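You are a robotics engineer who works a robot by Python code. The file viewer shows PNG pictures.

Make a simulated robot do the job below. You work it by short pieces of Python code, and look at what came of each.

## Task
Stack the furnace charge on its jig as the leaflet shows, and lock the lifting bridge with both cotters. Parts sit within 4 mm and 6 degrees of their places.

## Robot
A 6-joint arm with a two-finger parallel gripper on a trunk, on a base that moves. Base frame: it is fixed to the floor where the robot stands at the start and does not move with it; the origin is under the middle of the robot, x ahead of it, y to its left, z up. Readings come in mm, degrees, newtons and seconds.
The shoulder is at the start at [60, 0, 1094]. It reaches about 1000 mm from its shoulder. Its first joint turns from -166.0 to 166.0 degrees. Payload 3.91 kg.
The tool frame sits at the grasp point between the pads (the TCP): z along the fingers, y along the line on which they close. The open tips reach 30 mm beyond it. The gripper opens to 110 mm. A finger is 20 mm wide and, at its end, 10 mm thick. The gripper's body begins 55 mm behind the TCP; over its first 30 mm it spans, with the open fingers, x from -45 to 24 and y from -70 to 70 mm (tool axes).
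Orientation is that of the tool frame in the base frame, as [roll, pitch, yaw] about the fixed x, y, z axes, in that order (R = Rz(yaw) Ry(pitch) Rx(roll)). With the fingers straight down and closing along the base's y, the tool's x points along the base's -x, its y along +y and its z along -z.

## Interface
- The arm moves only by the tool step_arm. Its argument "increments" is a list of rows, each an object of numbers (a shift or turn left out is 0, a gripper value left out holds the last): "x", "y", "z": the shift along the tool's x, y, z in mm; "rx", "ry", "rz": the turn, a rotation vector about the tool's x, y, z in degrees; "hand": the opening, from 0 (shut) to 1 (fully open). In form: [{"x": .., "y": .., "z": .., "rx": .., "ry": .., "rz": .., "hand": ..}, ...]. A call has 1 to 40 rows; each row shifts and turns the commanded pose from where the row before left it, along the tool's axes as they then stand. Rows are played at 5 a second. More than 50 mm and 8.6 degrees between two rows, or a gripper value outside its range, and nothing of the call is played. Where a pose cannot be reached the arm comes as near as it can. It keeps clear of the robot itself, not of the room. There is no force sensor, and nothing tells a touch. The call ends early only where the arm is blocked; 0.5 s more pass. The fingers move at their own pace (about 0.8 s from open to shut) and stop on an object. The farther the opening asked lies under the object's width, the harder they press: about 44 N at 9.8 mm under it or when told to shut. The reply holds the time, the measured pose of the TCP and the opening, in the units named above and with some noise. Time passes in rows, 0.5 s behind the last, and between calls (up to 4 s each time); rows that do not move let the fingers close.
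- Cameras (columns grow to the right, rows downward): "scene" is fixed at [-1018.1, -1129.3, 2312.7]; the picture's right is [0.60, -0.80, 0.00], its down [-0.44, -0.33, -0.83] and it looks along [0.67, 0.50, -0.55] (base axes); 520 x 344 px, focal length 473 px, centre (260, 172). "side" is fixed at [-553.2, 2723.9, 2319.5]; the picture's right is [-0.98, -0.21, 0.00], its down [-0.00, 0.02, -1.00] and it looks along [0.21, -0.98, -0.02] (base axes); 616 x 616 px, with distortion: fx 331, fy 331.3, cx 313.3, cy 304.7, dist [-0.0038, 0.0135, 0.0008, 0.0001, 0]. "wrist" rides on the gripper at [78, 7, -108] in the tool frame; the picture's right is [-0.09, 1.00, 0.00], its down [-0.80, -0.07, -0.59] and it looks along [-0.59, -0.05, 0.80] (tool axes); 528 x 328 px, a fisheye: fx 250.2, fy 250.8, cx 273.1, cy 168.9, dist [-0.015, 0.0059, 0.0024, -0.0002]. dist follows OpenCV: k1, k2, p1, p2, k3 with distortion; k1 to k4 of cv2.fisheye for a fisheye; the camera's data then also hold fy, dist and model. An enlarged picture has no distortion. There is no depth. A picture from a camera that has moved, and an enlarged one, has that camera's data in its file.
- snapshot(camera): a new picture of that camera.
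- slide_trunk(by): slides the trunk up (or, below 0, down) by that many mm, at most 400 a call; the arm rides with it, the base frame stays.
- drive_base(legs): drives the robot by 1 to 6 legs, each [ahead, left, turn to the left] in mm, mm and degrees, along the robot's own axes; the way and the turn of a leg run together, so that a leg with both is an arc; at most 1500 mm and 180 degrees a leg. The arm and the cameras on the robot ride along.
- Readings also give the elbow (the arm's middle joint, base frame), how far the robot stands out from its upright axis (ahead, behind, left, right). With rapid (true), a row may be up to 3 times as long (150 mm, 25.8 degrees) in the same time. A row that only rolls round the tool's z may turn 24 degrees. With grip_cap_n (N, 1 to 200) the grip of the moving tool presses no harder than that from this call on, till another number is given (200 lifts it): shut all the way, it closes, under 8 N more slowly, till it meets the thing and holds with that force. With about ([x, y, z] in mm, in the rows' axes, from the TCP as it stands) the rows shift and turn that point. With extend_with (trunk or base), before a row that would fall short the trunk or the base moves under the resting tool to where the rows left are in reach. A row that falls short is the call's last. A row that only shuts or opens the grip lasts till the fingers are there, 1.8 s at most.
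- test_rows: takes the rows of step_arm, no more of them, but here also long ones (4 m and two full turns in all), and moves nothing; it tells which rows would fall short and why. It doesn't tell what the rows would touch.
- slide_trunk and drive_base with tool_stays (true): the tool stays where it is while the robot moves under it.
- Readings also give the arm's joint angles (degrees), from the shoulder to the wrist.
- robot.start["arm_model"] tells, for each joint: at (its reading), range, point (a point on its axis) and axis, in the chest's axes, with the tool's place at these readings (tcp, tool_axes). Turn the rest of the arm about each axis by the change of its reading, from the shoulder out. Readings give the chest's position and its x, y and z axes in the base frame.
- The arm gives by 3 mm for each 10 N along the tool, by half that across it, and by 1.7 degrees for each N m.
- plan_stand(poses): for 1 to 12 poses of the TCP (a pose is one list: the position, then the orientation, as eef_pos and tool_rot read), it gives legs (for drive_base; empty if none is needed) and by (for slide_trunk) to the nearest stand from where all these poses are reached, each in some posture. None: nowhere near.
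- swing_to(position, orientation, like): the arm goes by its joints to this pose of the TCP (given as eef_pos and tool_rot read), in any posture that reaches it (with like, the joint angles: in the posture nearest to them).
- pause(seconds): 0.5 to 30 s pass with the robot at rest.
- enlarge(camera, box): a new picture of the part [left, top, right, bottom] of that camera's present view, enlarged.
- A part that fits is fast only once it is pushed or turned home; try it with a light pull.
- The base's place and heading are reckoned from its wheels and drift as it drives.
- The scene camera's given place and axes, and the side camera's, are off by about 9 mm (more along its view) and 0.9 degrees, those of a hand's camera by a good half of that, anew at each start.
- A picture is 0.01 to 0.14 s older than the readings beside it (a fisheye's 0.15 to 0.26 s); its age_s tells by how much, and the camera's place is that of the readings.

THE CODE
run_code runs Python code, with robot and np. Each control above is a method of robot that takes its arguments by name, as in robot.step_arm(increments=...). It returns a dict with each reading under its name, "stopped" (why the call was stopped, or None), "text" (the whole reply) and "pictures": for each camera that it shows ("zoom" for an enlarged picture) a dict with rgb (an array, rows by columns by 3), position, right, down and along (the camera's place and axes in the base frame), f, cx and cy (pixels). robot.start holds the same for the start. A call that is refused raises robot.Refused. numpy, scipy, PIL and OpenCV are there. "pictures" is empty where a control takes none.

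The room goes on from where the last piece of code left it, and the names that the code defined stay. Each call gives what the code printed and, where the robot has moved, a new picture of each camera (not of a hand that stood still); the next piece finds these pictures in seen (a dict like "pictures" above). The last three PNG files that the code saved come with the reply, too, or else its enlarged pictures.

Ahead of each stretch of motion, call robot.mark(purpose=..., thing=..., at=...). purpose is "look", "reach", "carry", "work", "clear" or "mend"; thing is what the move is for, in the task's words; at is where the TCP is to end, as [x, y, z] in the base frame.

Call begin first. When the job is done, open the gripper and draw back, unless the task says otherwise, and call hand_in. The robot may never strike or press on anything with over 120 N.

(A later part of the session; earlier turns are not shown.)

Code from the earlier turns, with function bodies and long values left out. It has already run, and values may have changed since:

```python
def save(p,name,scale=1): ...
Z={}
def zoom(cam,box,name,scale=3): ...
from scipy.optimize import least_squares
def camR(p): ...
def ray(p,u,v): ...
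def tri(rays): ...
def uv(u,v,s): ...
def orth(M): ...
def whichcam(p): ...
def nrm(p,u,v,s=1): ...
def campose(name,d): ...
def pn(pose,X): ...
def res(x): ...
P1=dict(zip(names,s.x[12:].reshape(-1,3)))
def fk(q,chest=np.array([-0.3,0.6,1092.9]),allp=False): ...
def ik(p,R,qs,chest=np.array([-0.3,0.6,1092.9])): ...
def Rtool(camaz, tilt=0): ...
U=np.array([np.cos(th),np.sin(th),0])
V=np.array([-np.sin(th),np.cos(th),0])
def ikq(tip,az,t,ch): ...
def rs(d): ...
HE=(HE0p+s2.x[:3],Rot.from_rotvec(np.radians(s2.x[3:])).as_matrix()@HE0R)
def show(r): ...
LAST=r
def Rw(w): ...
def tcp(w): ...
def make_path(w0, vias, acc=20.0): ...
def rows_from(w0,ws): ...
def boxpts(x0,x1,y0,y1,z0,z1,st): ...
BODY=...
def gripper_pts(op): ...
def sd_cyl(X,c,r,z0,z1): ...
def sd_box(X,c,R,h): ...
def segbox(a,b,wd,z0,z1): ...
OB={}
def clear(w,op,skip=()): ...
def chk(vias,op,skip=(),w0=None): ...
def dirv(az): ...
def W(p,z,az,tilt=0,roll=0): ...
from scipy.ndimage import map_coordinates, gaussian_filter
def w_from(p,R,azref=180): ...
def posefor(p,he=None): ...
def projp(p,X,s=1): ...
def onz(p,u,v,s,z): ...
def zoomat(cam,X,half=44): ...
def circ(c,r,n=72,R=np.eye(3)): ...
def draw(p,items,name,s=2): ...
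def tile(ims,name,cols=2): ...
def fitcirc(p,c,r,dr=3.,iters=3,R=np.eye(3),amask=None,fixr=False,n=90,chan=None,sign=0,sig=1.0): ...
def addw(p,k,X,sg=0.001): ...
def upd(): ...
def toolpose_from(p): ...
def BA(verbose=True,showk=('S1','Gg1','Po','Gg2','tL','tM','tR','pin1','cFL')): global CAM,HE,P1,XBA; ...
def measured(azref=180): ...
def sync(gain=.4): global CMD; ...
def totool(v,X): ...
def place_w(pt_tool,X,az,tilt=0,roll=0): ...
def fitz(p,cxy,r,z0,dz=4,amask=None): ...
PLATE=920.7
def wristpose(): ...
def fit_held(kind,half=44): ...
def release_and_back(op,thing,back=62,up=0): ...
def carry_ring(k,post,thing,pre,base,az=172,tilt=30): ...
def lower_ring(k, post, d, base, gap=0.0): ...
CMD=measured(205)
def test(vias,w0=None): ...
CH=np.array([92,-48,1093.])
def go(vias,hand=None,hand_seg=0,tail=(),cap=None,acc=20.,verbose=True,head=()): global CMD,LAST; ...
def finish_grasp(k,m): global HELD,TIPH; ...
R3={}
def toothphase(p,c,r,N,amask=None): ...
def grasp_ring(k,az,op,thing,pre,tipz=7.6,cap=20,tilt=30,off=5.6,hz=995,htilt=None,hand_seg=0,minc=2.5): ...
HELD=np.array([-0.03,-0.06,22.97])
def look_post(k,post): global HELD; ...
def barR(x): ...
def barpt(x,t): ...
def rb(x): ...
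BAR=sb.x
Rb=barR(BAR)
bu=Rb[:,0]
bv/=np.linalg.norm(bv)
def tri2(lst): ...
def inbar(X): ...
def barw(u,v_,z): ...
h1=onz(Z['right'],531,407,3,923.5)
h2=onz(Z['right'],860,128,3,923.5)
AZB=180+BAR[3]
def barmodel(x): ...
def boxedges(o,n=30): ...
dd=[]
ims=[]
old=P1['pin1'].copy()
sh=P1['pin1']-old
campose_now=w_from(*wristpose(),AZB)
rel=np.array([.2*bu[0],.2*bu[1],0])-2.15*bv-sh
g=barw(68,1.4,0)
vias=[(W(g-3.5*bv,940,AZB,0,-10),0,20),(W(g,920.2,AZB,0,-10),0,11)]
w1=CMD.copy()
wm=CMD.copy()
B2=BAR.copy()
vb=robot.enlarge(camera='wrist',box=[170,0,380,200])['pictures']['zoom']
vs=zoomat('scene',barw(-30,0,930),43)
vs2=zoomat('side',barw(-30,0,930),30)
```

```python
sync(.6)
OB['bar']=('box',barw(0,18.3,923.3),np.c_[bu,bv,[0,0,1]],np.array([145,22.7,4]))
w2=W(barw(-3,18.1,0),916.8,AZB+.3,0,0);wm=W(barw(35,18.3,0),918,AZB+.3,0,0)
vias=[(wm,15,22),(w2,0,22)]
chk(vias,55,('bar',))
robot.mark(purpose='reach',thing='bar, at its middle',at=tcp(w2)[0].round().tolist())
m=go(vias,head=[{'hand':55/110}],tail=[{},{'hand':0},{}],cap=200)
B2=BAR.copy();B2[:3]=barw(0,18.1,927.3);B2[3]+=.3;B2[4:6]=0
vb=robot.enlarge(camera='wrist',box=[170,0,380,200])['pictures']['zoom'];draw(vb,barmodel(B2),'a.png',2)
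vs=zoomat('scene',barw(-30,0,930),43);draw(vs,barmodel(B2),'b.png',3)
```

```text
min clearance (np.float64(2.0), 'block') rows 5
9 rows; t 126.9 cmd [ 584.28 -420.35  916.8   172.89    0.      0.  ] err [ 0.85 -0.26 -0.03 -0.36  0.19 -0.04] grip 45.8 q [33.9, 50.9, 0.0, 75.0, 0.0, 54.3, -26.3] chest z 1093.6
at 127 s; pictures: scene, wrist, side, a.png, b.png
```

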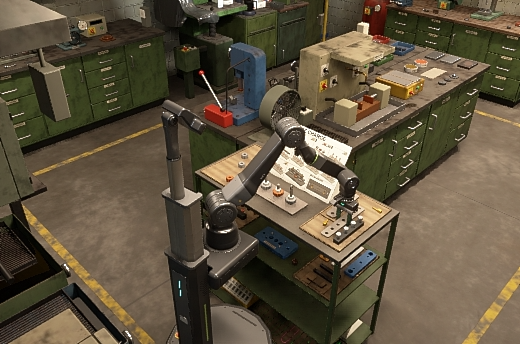

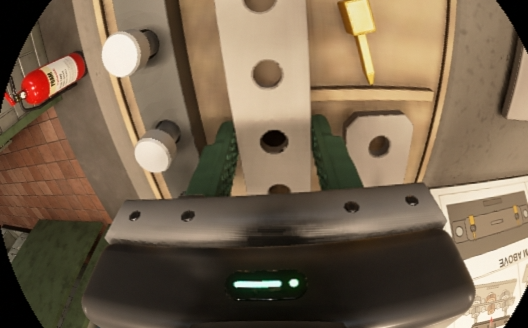

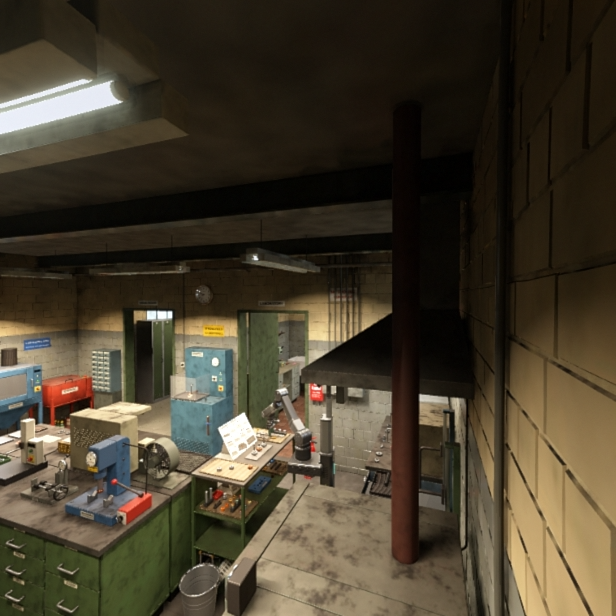

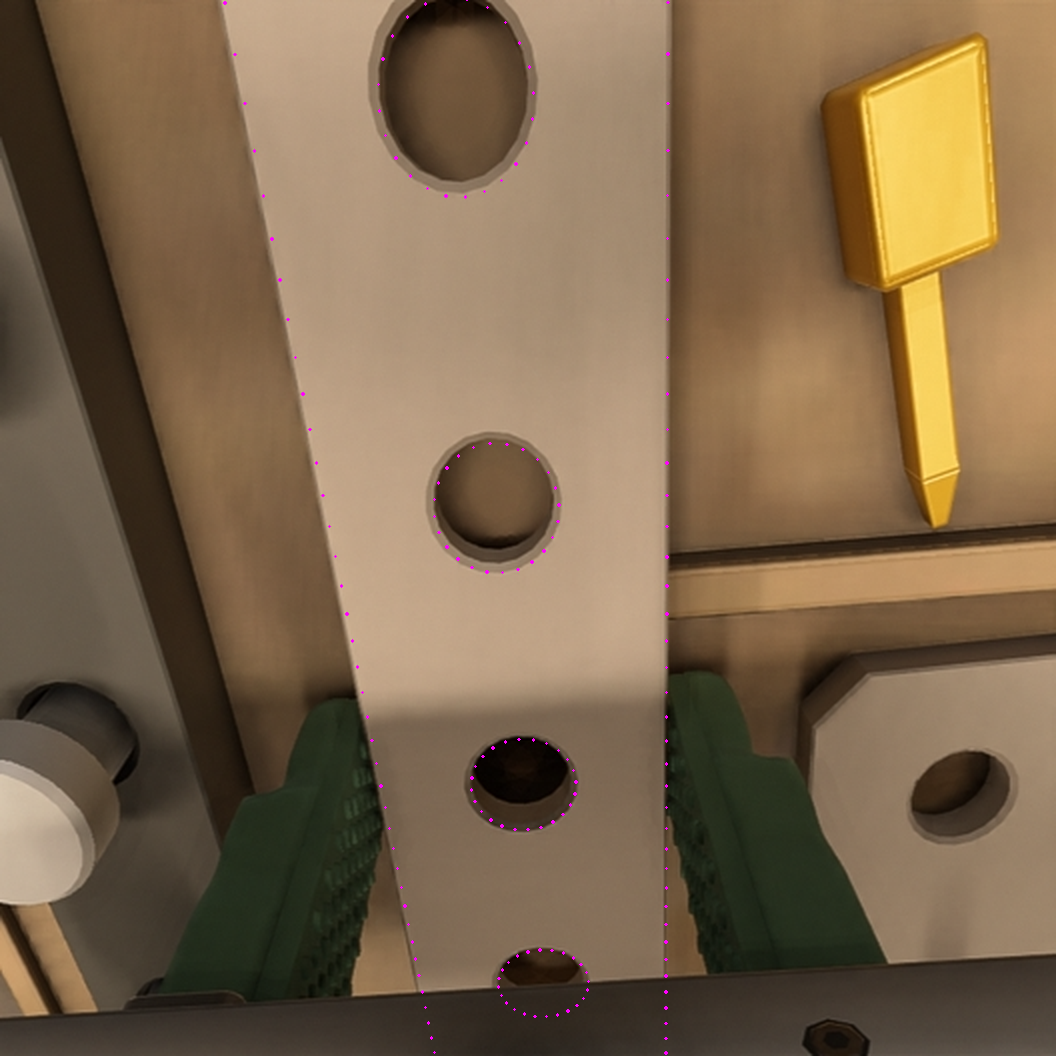

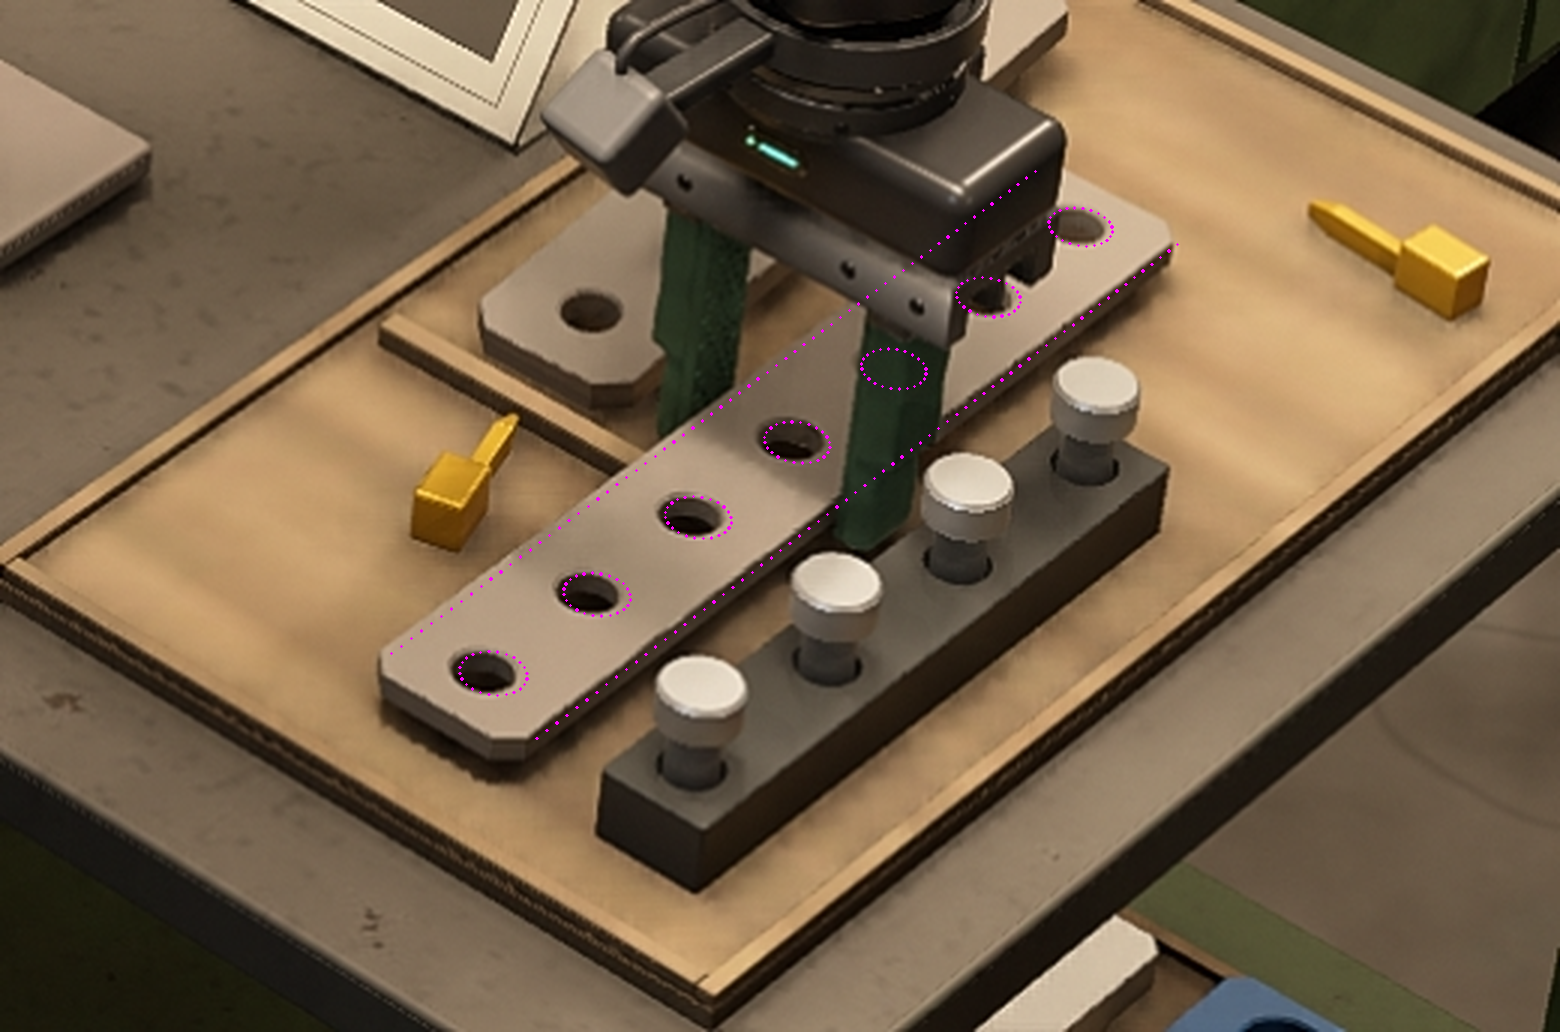

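```python
R3['cot1b']=zoomat('wrist',[532,-356,925],48);R3['br3']=zoomat('wrist',h1,45)
for k in('pin2','pin3'):
    vv=zoomat('wrist',P1[k],36);c2,r_,e=fitcirc(vv,P1[k],10.,1.2,sign=-1,iters=3);print(k,c2-P1[k],round(r_,2),round(e,3))
    if e<.05 and abs(r_-9.95)<.2: addw(vv,k,c2,.001)
HB={};ims=[]
for i in(0,-1,-2):
    X=barpt(B2,('h',i))-[0,0,.7];vv=zoomat('wrist',X,42);c2,r_,e=fitcirc(vv,X,7.9,1.2,sign=1,iters=3);HB[i]=totool(vv,c2);print(i,HB[i],round(r_,2),round(e,3));ims.append(draw(vv,[circ(c2,r_,36)],None,1))
tile(ims,'a.png',3)
HELDPTS=np.zeros((0,3))
def clear(w,op,skip=()):
    p,R=tcp(w);X=np.vstack([gripper_pts(op),BODY,HELDPTS])@R.T+p;out={}
    for k,o in OB.items():
        if k in skip: continue
        out[k]=(sd_cyl(X,*o[1:]) if o[0]=='cyl' else sd_box(X,*o[1:])).min()
    k=min(out,key=out.get);return round(float(out[k]),1),k
def armclear(vias,w0=None):
    ws,_=make_path(CMD if w0 is None else w0,vias);q=np.array(LAST['joint angles'],float);out=[]
    for w in ws:
        p,R=tcp(w);q,e=ik(p,R,q,CH);_,_,pts=fk(q,CH,True)
        el,fa,wr=pts[2],pts[3],pts[4];ax=np.cross(wr-fa,R[:,2]);a1=np.radians(-q[0]);left=np.array([-np.sin(a1),np.cos(a1),0])
        ax=ax/np.linalg.norm(ax);ax*=np.sign(ax@left)
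        X=np.array([wr,wr+ax*60,wr+ax*110]+[(wr+ax*90)*(1-t)+fa*t for t in np.linspace(0,1,6)]+[el])
        out.append(round(float(sd_box(X,*OB['leaflet'][1:]).min()-50)))
    print('arm to leaflet',min(out));return min(out)
dirb=HB[-2]-HB[0];print('bar yaw in hand',np.degrees(np.arctan2(dirb[1],dirb[0])),np.linalg.norm(dirb))
HELDPTS=boxpts(-145,145,-23,23,-.7,7.3,6)+HB[0];OB.pop('bar')
JAZ=np.degrees(np.arctan2(*(P1['tR']-P1['tL'])[1::-1]))%360;print('jig az',JAZ)
azp=JAZ+np.degrees(np.arctan2(dirb[1],dirb[0]))
hov=place_w(HB[0],np.r_[P1['tM'][:2],P1['tL'][2]+7.3+11],azp)
vias=[(W(CMD,1000,CMD[3]),45,36),(W(P1['tR']-95*V-5*U,1058,215),90,44),(W(hov,1058,azp),18,44),(hov,0,25)]
chk(vias,46,('batten1','batten2','block'));armclear(vias);print(test(vias),hov)
```

```text
pin2 [ 0.07 -1.63  0.  ] 10.91 0.056
pin3 [-0.13 -1.87  0.  ] 10.77 0.049
0 [-1.65 -0.1  19.93] 7.96 0.022
-1 [41.03 -0.29 20.07] 7.95 0.023
-2 [83.72 -0.45 20.21] 7.98 0.023
bar yaw in hand -0.23600166755318752 85.36931974543104
jig az 262.2645609600869
min clearance (9.2, 'pin2') rows 17
arm to leaflet 85
every row is in reach [ 565.02  -62.8  1034.47  262.03    0.      0.  ]
at 127 s; pictures: scene, wrist, side, a.png
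```

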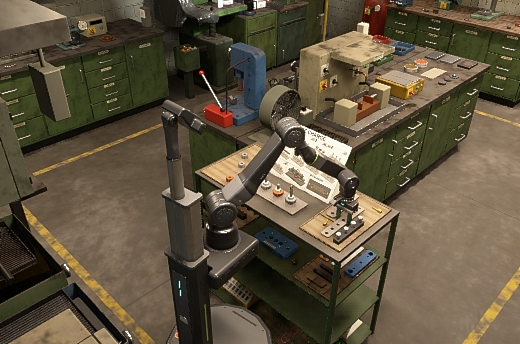

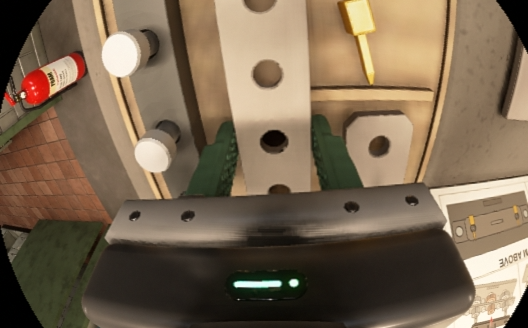

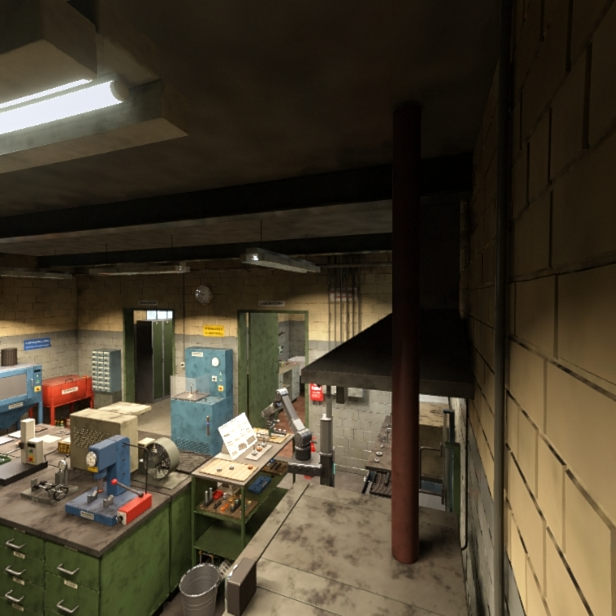

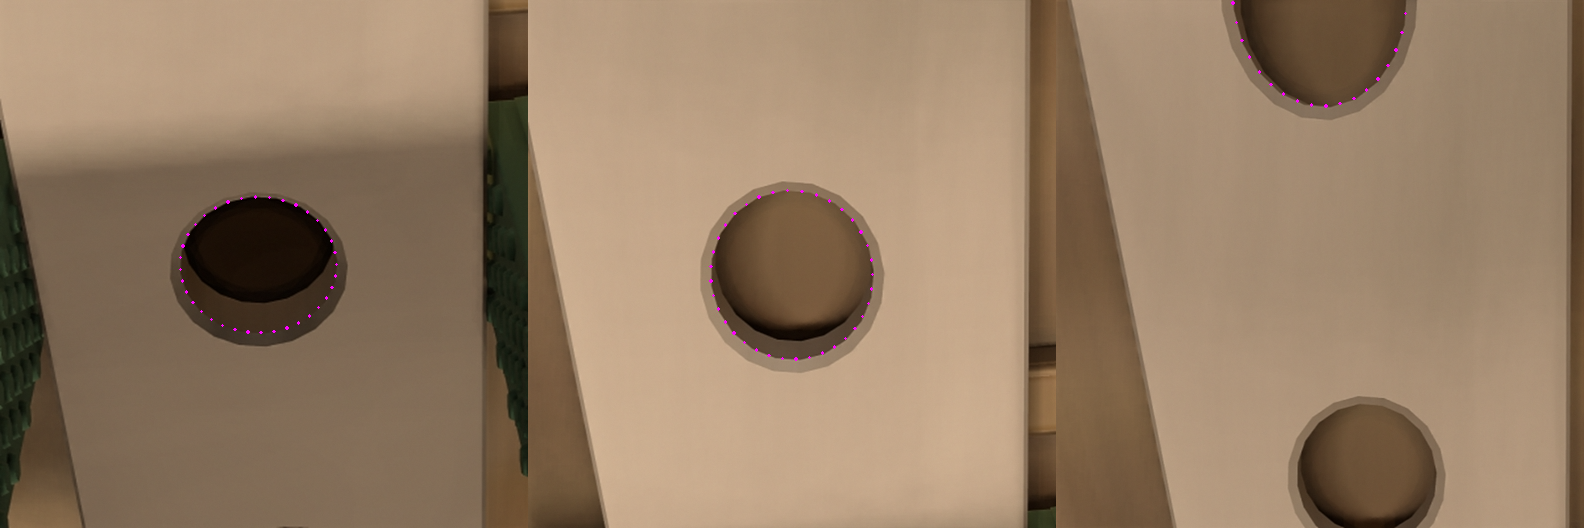

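```python
PITCH=np.linalg.norm(P1['tR']-P1['tL'])/4;print(PITCH)
sc_=2*PITCH/np.linalg.norm(HB[-2]-HB[0]);HB={i:HE[0]+(HB[i]-HE[0])*sc_ for i in HB};print(HB)
HELDPTS=boxpts(-145,145,-23,23,-.7,7.3,6)+HB[0]
sync(.5)
hov=place_w(HB[0],np.r_[P1['tM'][:2],P1['tL'][2]+7.3+11],azp)
vias=[(W(CMD,1000,CMD[3]),45,34),(W(P1['tR']-95*V-5*U,1056,215),90,42),(W(hov,1054,azp),16,42),(hov,0,25)]
robot.mark(purpose='carry',thing='bar onto the three posts',at=tcp(place_w(HB[0],np.r_[P1['tM'][:2],PLATE+42+7.3],azp))[0].round().tolist())
m=go(vias,tail=[{}],acc=16)
tp,R=wristpose()
vb=robot.enlarge(camera='wrist',box=[170,0,380,200])['pictures']['zoom'];draw(vb,[circ(tp+R@HB[i],7.9,36) for i in HB]+[circ(P1['tR'],3.65,24),circ(P1['tM'],4.2,24)],'a.png',2)
vs=zoomat('scene',P1['tM']+[0,0,20],43);draw(vs,[circ(tp+R@(HB[0]+[i*PITCH,0,-.7]),8.6,24) for i in range(-3,4)],'b.png',3)
vs2=zoomat('side',P1['tM']+[0,0,20],30);draw(vs2,[circ(tp+R@(HB[0]+[i*PITCH,0,-.7]),8.6,16) for i in range(-3,4)],'c.png',2)
```

```text
42.273528018052694
{0: array([-0.9 , -0.04, 18.64]), -1: array([41.38, -0.23, 18.78]), -2: array([83.65, -0.39, 18.92])}
19 rows; t 131.5 cmd [ 565.19  -62.06 1033.18  262.03    0.      0.  ] err [-0.22  0.74 -0.5  -0.42 -0.05 -0.04] grip 45.8 q [-7.3, 24.5, 0.0, 98.4, 0.1, 57.1, -74.3] chest z 1093.6
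at 132 s; pictures: scene, wrist, side, a.png, b.png, c.png
```

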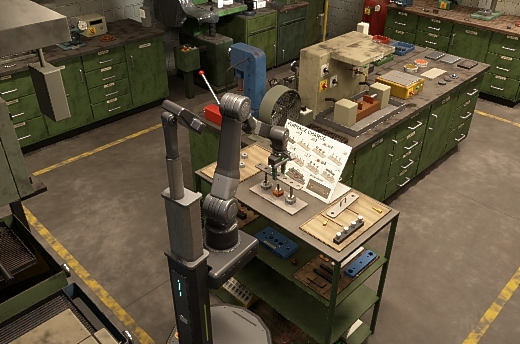

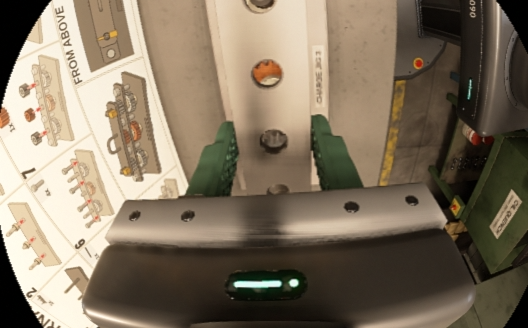

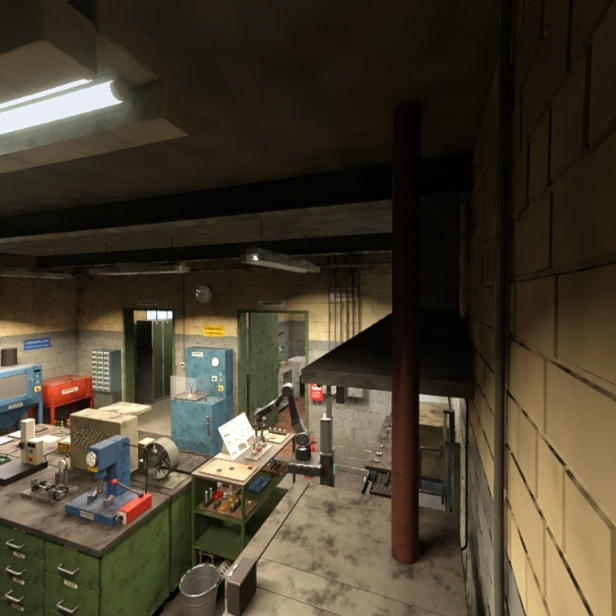

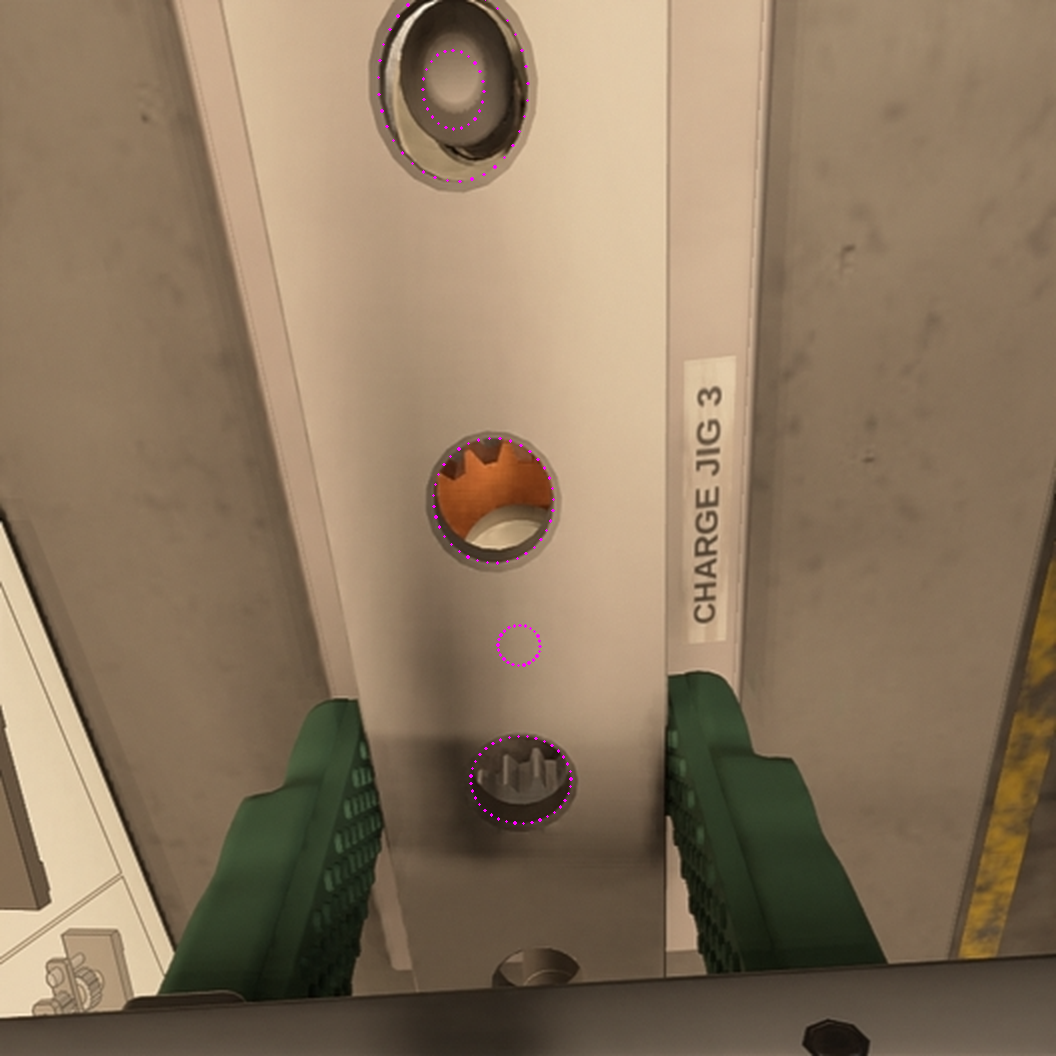

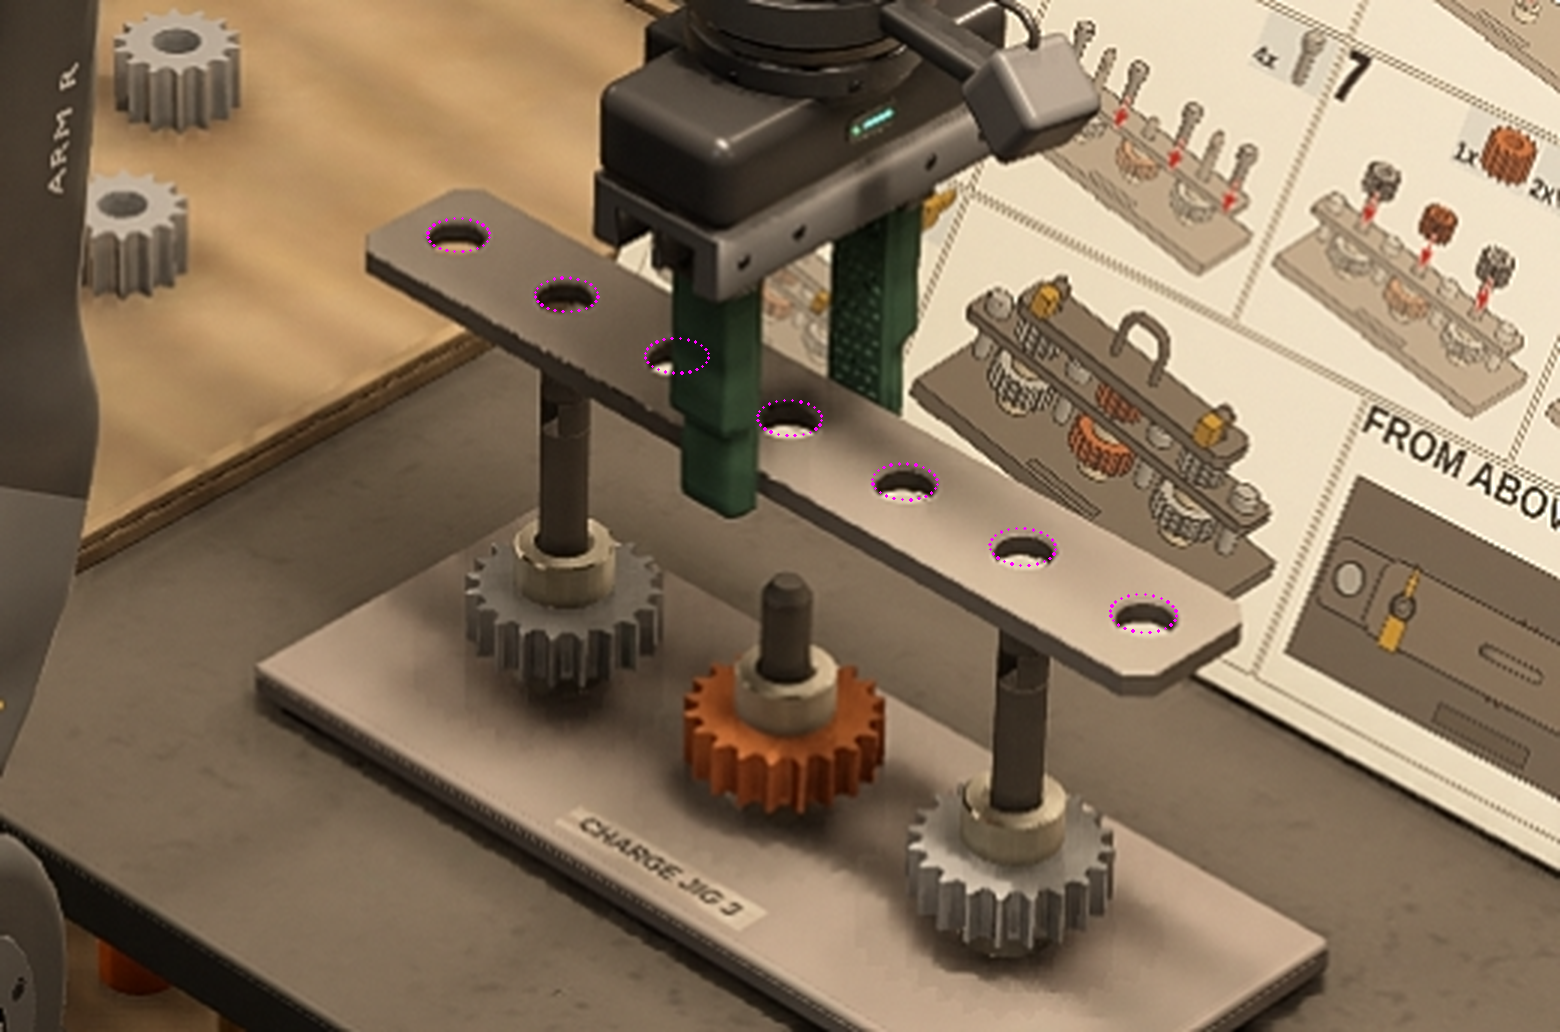

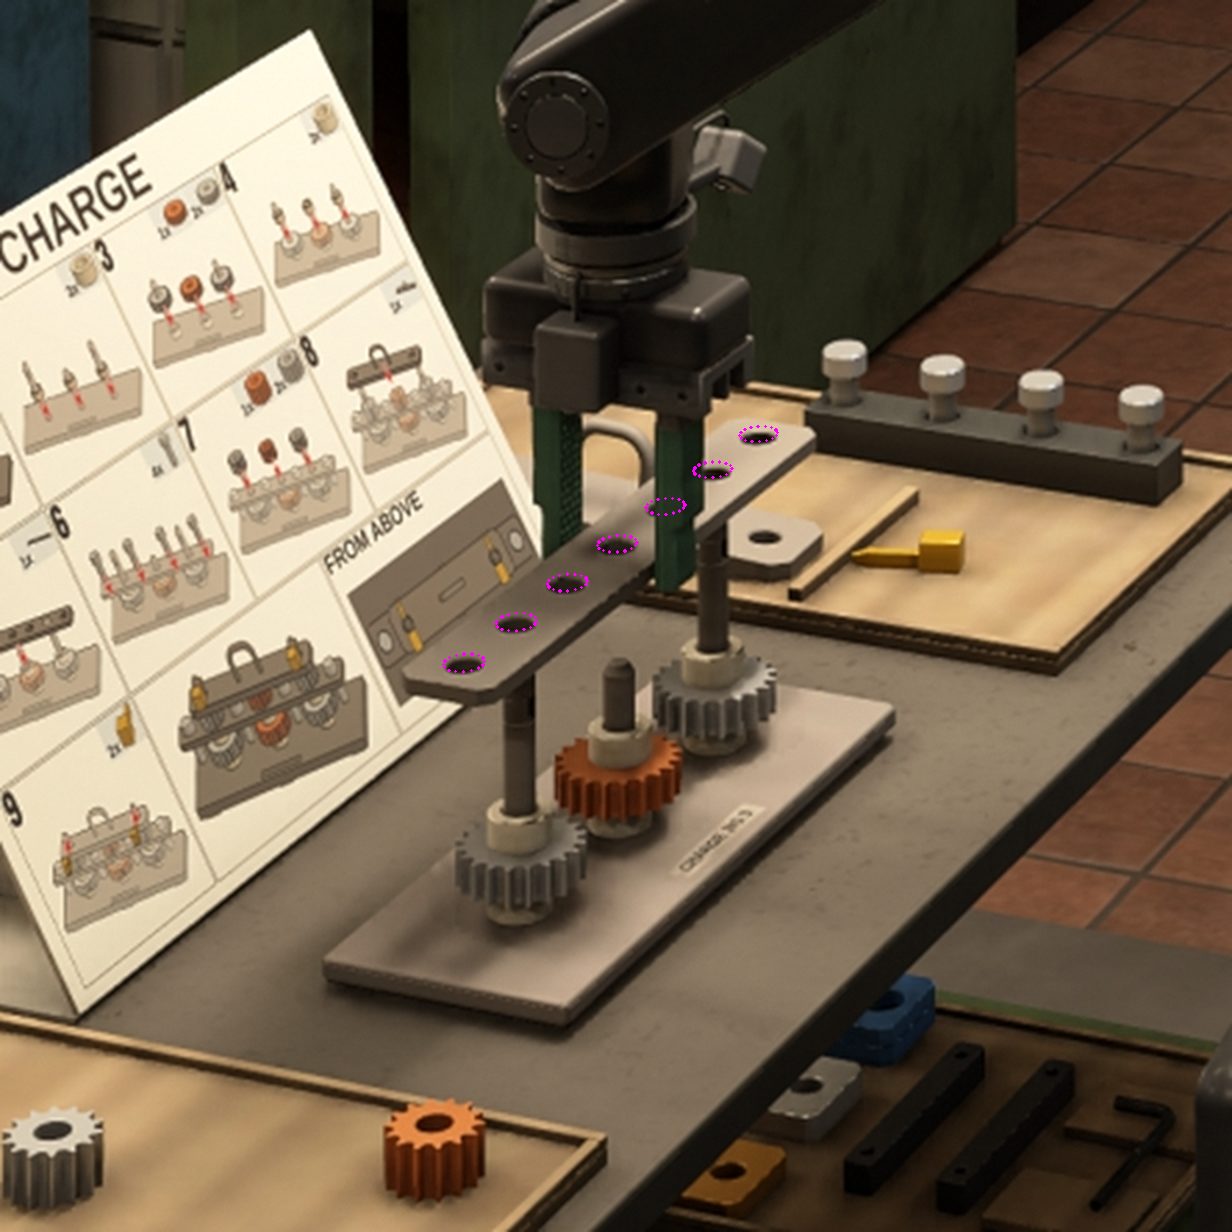

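```python
def fitline(p,a,b,dr=1.5,n=40,sign=0,sig=1.0):
    # edge near the 3D segment a-b, searched across it in the horizontal plane; returns refined ends
    img=gaussian_filter(np.asarray(p['rgb']).astype(float),(sig,sig,0));a=np.array(a,float);b=np.array(b,float)
    t=np.linspace(0,1,n);nv=np.cross([0,0,1],b-a);nv/=np.linalg.norm(nv);o=np.linspace(-dr,dr,61)
    X=a+t[:,None,None]*(b-a)+o[None,:,None]*nv;q=projp(p,X.reshape(-1,3))
    pr=np.stack([map_coordinates(img[...,i],q.T[::-1],order=1,mode='nearest') for i in range(3)],-1).reshape(n,61,3);gv=np.gradient(pr,axis=1)
    g=np.linalg.norm(gv,axis=2) if sign==0 else np.maximum(sign*gv.sum(2),0);e=o[g.argmax(1)]
    s=least_squares(lambda x:x[0]*(1-t)+x[1]*t-e,[0,0],loss='cauchy',f_scale=.1)
    return a+s.x[0]*nv,b+s.x[1]*nv,float(np.median(np.abs(s.fun)))
def azof(a,b): return np.degrees(np.arctan2(b[1]-a[1],b[0]-a[0]))%360
a,b,e=fitline(vb,onz(vb,741,660,2,PLATE),onz(vb,770,15,2,PLATE),2.5,sign=-1);print('jig front edge',azof(a,b),e)
a,b,e=fitline(vb,onz(vb,322,640,2,PLATE),onz(vb,175,15,2,PLATE),2.5,sign=1);print('jig back edge',azof(a,b),e)
hc={}
for i in HB:
    hc[i],r_,e=fitcirc(vb,tp+R@HB[i],7.9,.6,iters=2,sig=.7);print(i,totool(vb,hc[i])-HB[i],round(r_,2),round(e,3))
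print('bar az',azof(tp+R@HB[0],tp+R@HB[-2]),azof(hc[0],hc[-2]),'JAZ',JAZ)
cp,r_,e=fitcirc(vb,onz(vb,457,72,2,P1['tR'][2]),3.65,.8,sign=-1,fixr=True,sig=.7);print('post',cp-P1['tR'],e,'offset',cp-(tp+R@HB[-2]))
cq,r_,e=fitcirc(vb,cp-[0,0,5.2],6.95,.7,sign=1,fixr=True,sig=.7,amask=lambda a:(a>330)|(a<80));print('shoulder',cq-cp,e)
im=draw(vb,[circ(cp,3.65,24),circ(cq,6.95,36)],None,4).crop((600,0,1200,500));im.save('a.png')
```

```text
jig front edge 262.4527658714997 0.17117728456501846
jig back edge 262.76568200540015 0.13946843520418395
0 [ 0.27 -0.11 -0.  ] 7.93 0.088
-1 [ 0.1 -0.  -0. ] 7.84 0.049
-2 [-0.26  0.23  0.  ] 7.5 0.072
bar az 261.84213908156494 261.6115516188123 JAZ 262.2645609600869
post [-0.49 -1.58  0.  ] 0.04892544661735994 offset [  0.24  -2.44 -17.54]
shoulder [ 0.03 -0.04 -5.2 ] 0.04584450661476591
at 132 s; pictures: a.png
```

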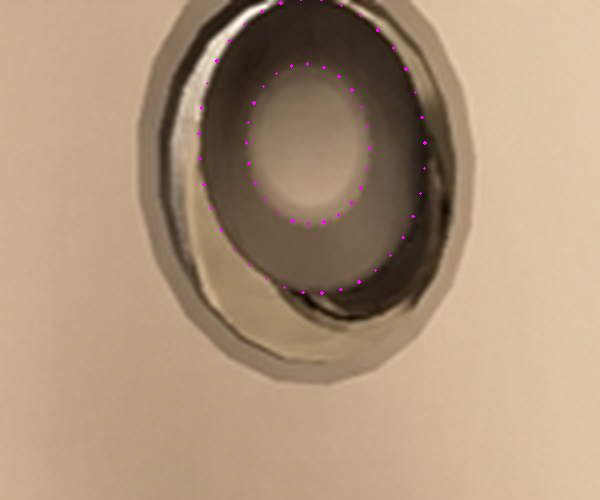

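```python
p_c,R_c=tcp(CMD);hole_c=p_c+R_c@HB[-2];dxy=cp-(tp+R@HB[-2])
x1=place_w(HB[-2],hole_c+[dxy[0],dxy[1],-5],CMD[3]+.65)
znow=((tp+R@HB[0])[2]+(p_c+R_c@HB[0])[2]+LAST['eef_pos'][2]-HB[0][2])/3
x2=x1.copy();x2[2]=CMD[2]-24;x2b=x1.copy();x2b[2]=CMD[2]-40;x3=x1.copy();x3[2]=CMD[2]+(PLATE+42+7.3-znow)+.3
print(x1,x3)
m=go([(x1,3,9),(x2,0,9),(x2b,0,16),(x3,0,11)],tail=[{}])
tp,R=wristpose()
vs=zoomat('scene',P1['tM']-[0,0,20],43);draw(vs,[circ(np.r_[(P1['tM']+i*PITCH*V)[:2],PLATE+50],8.6,24) for i in range(-3,4)],'b.png',3)
vs2=zoomat('side',P1['tM']-[0,0,20],30);save(vs2,'c.png',2)
```

```text
[ 564.48  -64.38 1028.18  262.68    0.      0.  ] [564.48 -64.38 959.27 262.68   0.     0.  ]
9 rows; t 133.5 cmd [564.48 -64.38 959.27 262.68   0.     0.  ] err [ 0.71  0.7   1.45 -0.45  0.17 -0.12] grip 45.8 q [-7.3, 32.0, 0.0, 102.6, -0.2, 45.4, -74.8] chest z 1093.6
at 133 s; pictures: scene, wrist, side, b.png, c.png
```

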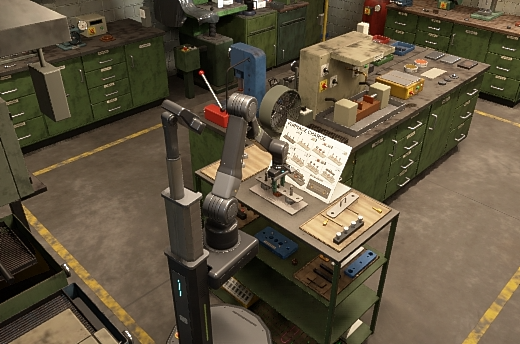

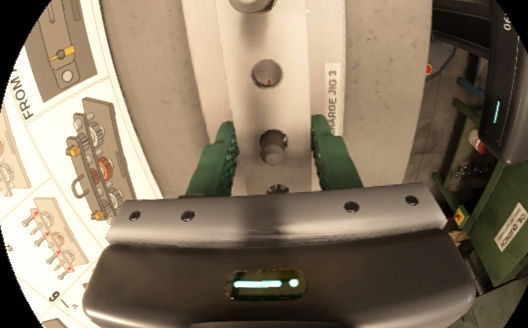

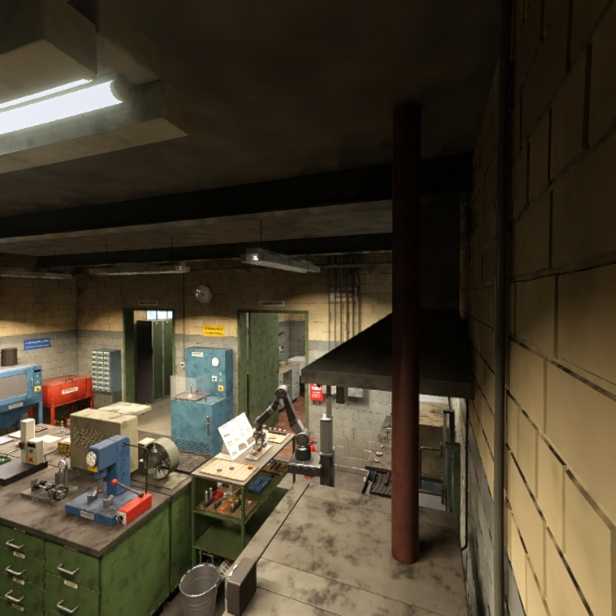

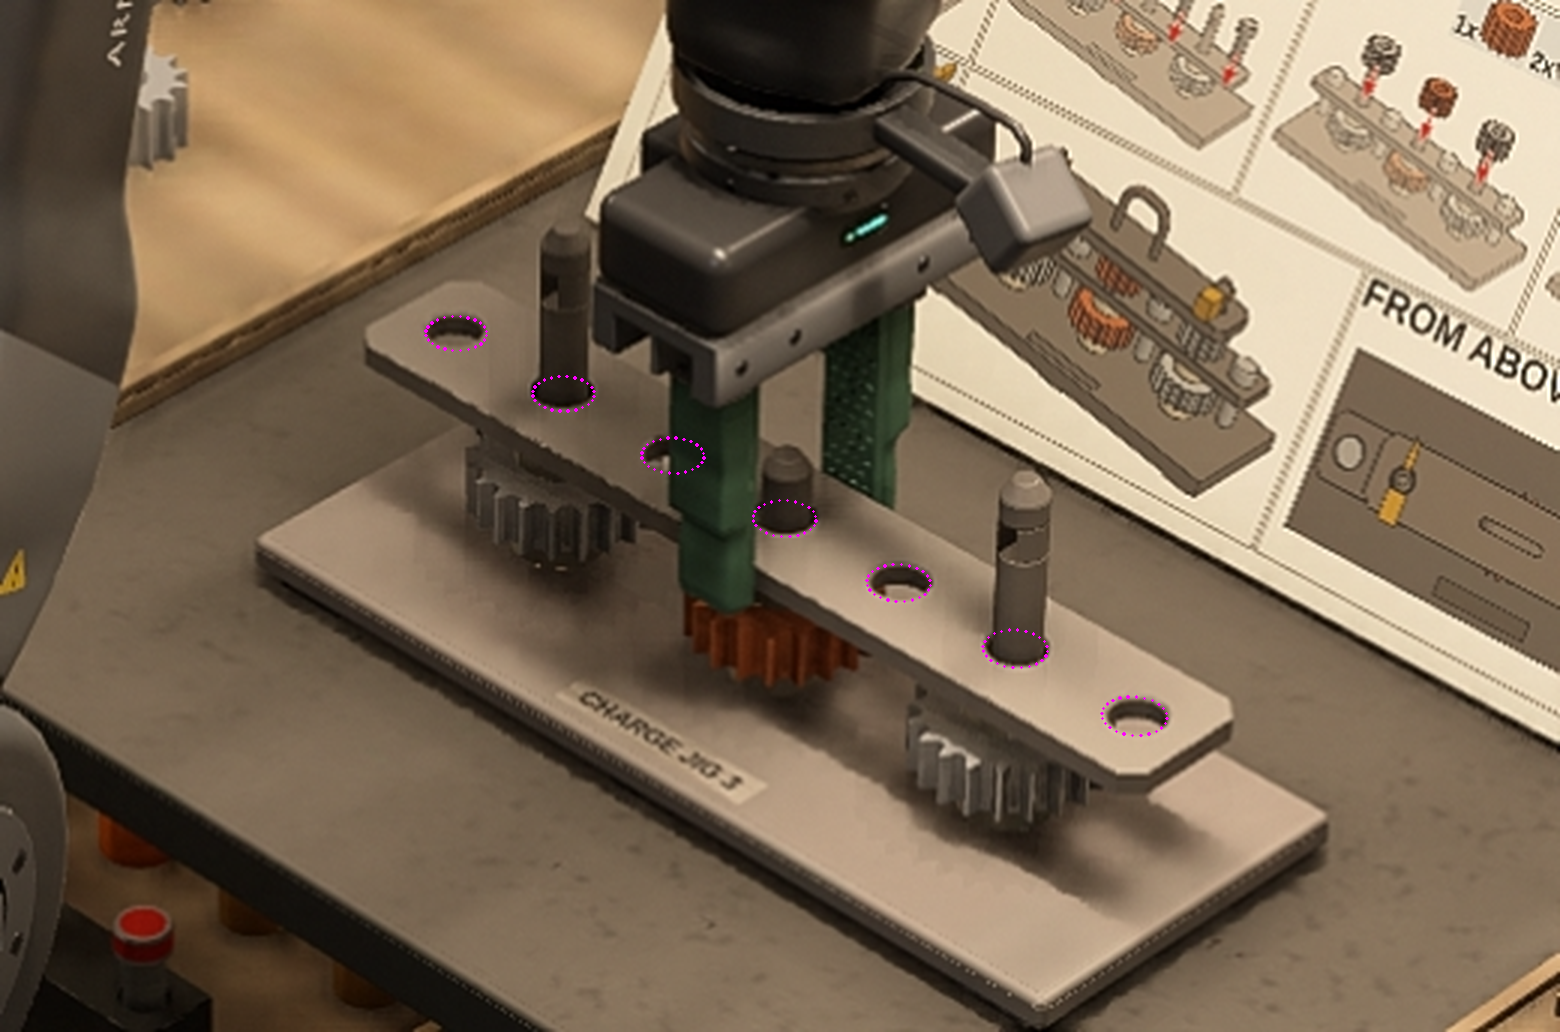

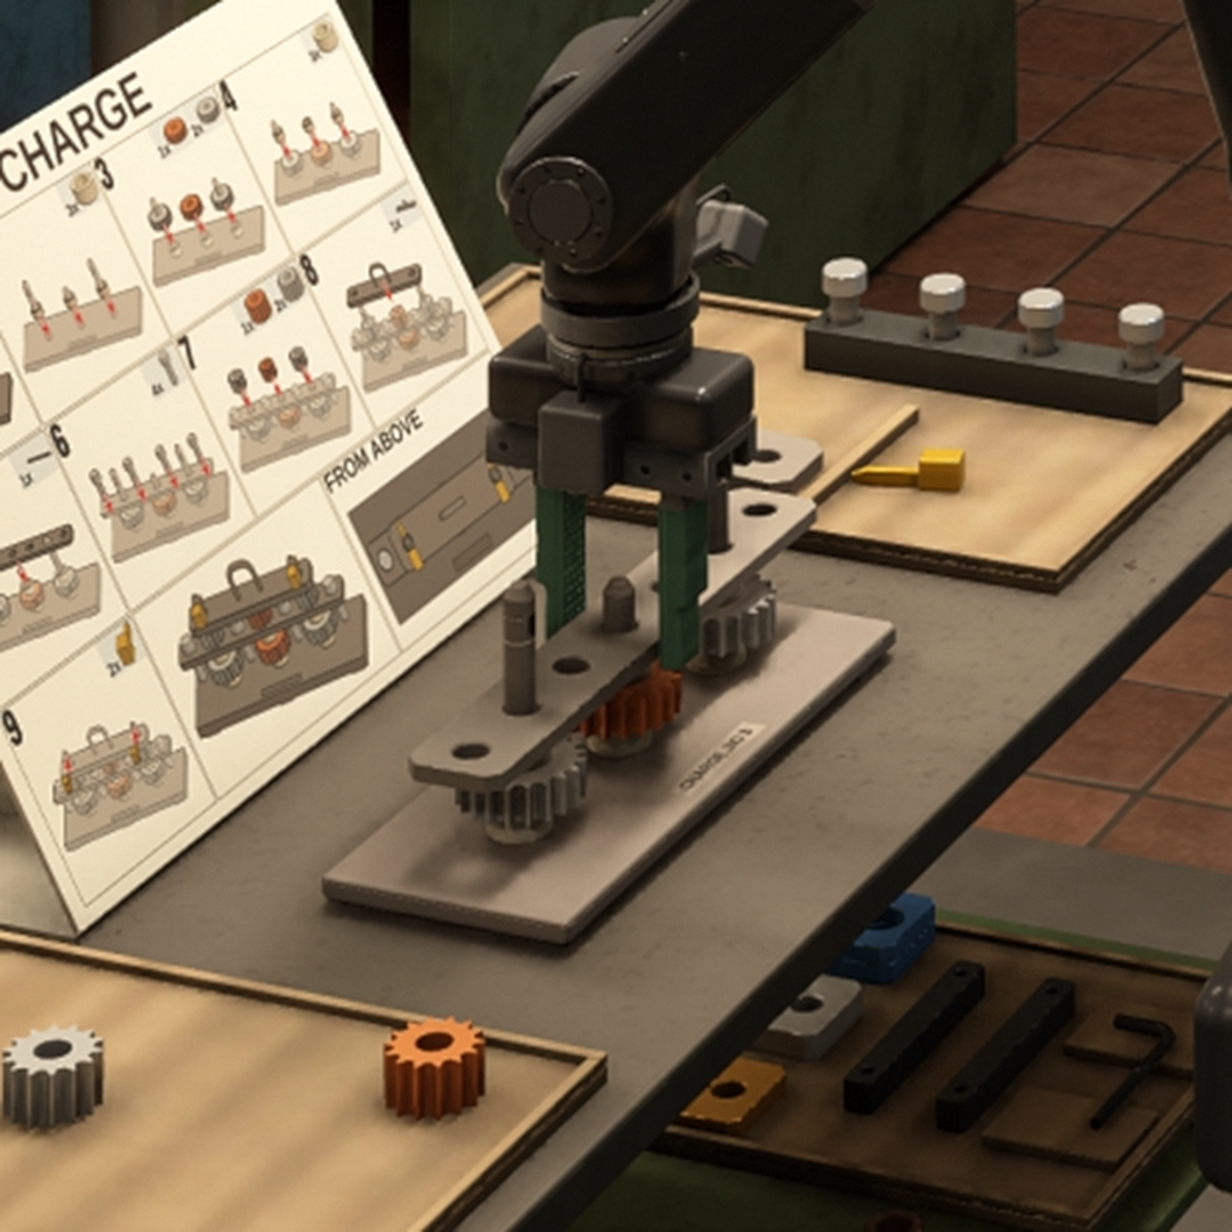

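```python
HELDPTS=np.zeros((0,3));BARTOP=PLATE+50
OB['bar_set']=('box',np.r_[P1['tM'][:2],BARTOP-4],np.c_[U,V,[0,0,1]],np.array([23,145,4]))
VJ=-dirv(JAZ);UJ=np.cross(VJ,[0,0,1]);print(UJ,VJ)
PINS={k:P1[k].copy() for k in('pin1','pin2','pin3')};PINS['pin3']=2*P1['pin2']-P1['pin1'];PINS['pin4']=3*P1['pin2']-2*P1['pin1']
print(PINS,P1['pin3'],onz(Z['right'],629,738,3,P1['pin1'][2])-onz(Z['right'],750,645,3,P1['pin1'][2])+P1['pin3'])
PINS['pin3']=P1['pin3'].copy();PINS['pin4']=onz(Z['right'],629,738,3,P1['pin1'][2])-onz(Z['right'],750,645,3,P1['pin1'][2])+P1['pin3']
for k in PINS: OB[k]=('cyl',PINS[k],11,910,PINS[k][2])
def holeX(i): return np.r_[(P1['tM']+i*PITCH*VJ)[:2],BARTOP-.7]
def release_up(op,thing,dz,dxy=(0,0,0)):
    sync(.3);w=CMD.copy();w[:3]+=np.array(dxy)+[0,0,dz]
    robot.mark(purpose='clear',thing=thing,at=tcp(w)[0].round().tolist())
    go([(w,0,36)],head=[{'hand':op/110.}])
def fit_pin(X):
    v=zoomat('wrist',X,40);best=None
    for dx in(-1.5,0,1.5):
        for dy in(-1.5,0,1.5):
            c,r_,e=fitcirc(v,X+[dx,dy,0],9.95,.7,sign=-1,iters=2,n=60)
            sc=e+.3*max(0,abs(r_-9.95)-.15)
            if best is None or sc<best[3]: best=(c,r_,e,sc)
    return (v,)+best[:3]
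def grasp_pin(k,thing,pre,az=262.3):
    global HELD,HELDPTS
    sync(.6);g=PINS[k];zt=g[2]-9.5
    vias=list(pre)+[(W(g,1008,az),35,44),(W(g,zt+20,az),0,28),(W(g,zt,az),0,14)]
    assert chk(vias,36,(k,))>4
    robot.mark(purpose='reach',thing=thing,at=tcp(vias[-1][0])[0].round().tolist())
    m=go(vias,hand=36 if abs(36-LAST['grip_width'])>3 else None,hand_seg=min(1,len(pre)),tail=[{},{'hand':0},{}],cap=25)
    tp,R=wristpose();Xg=g-R[:,1]*((g-tp)@R[:,1]);v,c,r_,e=fit_pin(Xg);t0=totool(v,c)
    HELD=(t0+HE[0]+(t0-HE[0])*9.95/r_)/2;print('held',t0,HELD,'moved',c-g,round(r_,2),round(e,3));draw(v,[circ(c,r_)],'a.png',1)
    OB.pop(k);HELDPTS=np.vstack([circ(HELD+[0,0,z],7,12) for z in(20,30,40,47.6)])
    assert 19<LAST['grip_width']<23 and e<.08
def carry_pin(i,thing,pre,az=262.3):
    sync(.4);hov=place_w(HELD,holeX(i)+[0,0,47.6+11],az)
    vias=[(W(CMD,CMD[2]+26,CMD[3]),0,16)]+list(pre)+[(hov,0,32)]
    assert chk(vias,22,('block',))>5
    robot.mark(purpose='carry',thing=thing,at=tcp(place_w(HELD,holeX(i)+[0,0,13],az))[0].round().tolist())
    go(vias,tail=[{}])
def look_hole(i):
    tp,R=wristpose();X=holeX(i);v=zoomat('wrist',X+[0,0,15],44);best=None;am=lambda a:np.cos(np.radians(a-CMD[3]))>-.15
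    for dx in(-1.5,0,1.5):
        for dy in(-1.5,0,1.5):
            c,r_,e=fitcirc(v,X+[dx,dy,0],7.88,.6,sign=1,iters=2,fixr=True,amask=am)
            if best is None or e<best[2]: best=(c,r_,e)
    c,r_,e=best;top=tp+R@HELD;bot=tp+R@(HELD+[0,0,47.6]);d=c-bot
    print('hole-map',c-X,round(e,3),'offset',d)
    draw(v,[circ(c,7.88,36),circ(top,9.95,36),circ(bot+[0,0,1.5],7,24)],'b.png',2);return d,v,c
release_up(58,'bar',45)
grasp_pin('pin1','first pin',[(W(P1['tR']-60*VJ,1030,262.3),70,44)])
carry_pin(3,'first pin into the left end hole',[(W(CMD,1030,262.3),35,44),(W(P1['tR']-70*VJ,1082,262.3),70,44),(W(holeX(3),1082,262.3),30,44)])
d,v,c=look_hole(3)
```

```text
[ 0.99 -0.13  0.  ] [ 0.13  0.99 -0.  ]
{'pin1': array([ 615.55, -486.67,  960.58]), 'pin2': array([ 561.16, -479.3 ,  960.6 ]), 'pin3': array([ 506.77, -471.92,  960.63]), 'pin4': array([ 452.38, -464.55,  960.66])} [ 507.33 -471.55  960.63] [ 452.6  -464.39  960.63]
4 rows; t 135.1 cmd [ 564.7   -64.17 1004.71  262.54    0.05   -0.04] err [-1.07  1.02 -1.15  0.19 -0.11  0.38] grip 57.7 q [-7.1, 27.0, 0.0, 100.6, 0.1, 52.1, -75.7] chest z 1093.6
min clearance (10.8, 'tR') rows 15
18 rows; t 140.5 cmd [ 615.55 -486.67  951.08  262.3     0.      0.  ] err [-1.16 -0.92 -1.24  0.12 -0.42 -0.08] grip 21.0 q [37.6, 55.4, 0.0, 58.7, 0.4, 66.2, -120.2] chest z 1093.5
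held [ 1.08  0.55 19.39] [ 0.88  0.54 19.73] moved [-3.35 -1.72  0.  ] 9.9 0.074
min clearance (10.3, 'bar_set') rows 20
21 rows; t 145.6 cmd [ 583.08   65.29 1018.33  262.3     0.      0.  ] err [ 1.23  0.61 -0.85 -0.26 -0.11 -0.07] grip 21.0 q [-23.2, 29.4, 0.0, 93.8, 0.1, 56.6, -59.0] chest z 1092.4
hole-map [ 0.3  -0.74  0.  ] 0.034 offset [ -0.02  -1.76 -10.32]
at 146 s; pictures: scene, wrist, side, a.png, b.png
```

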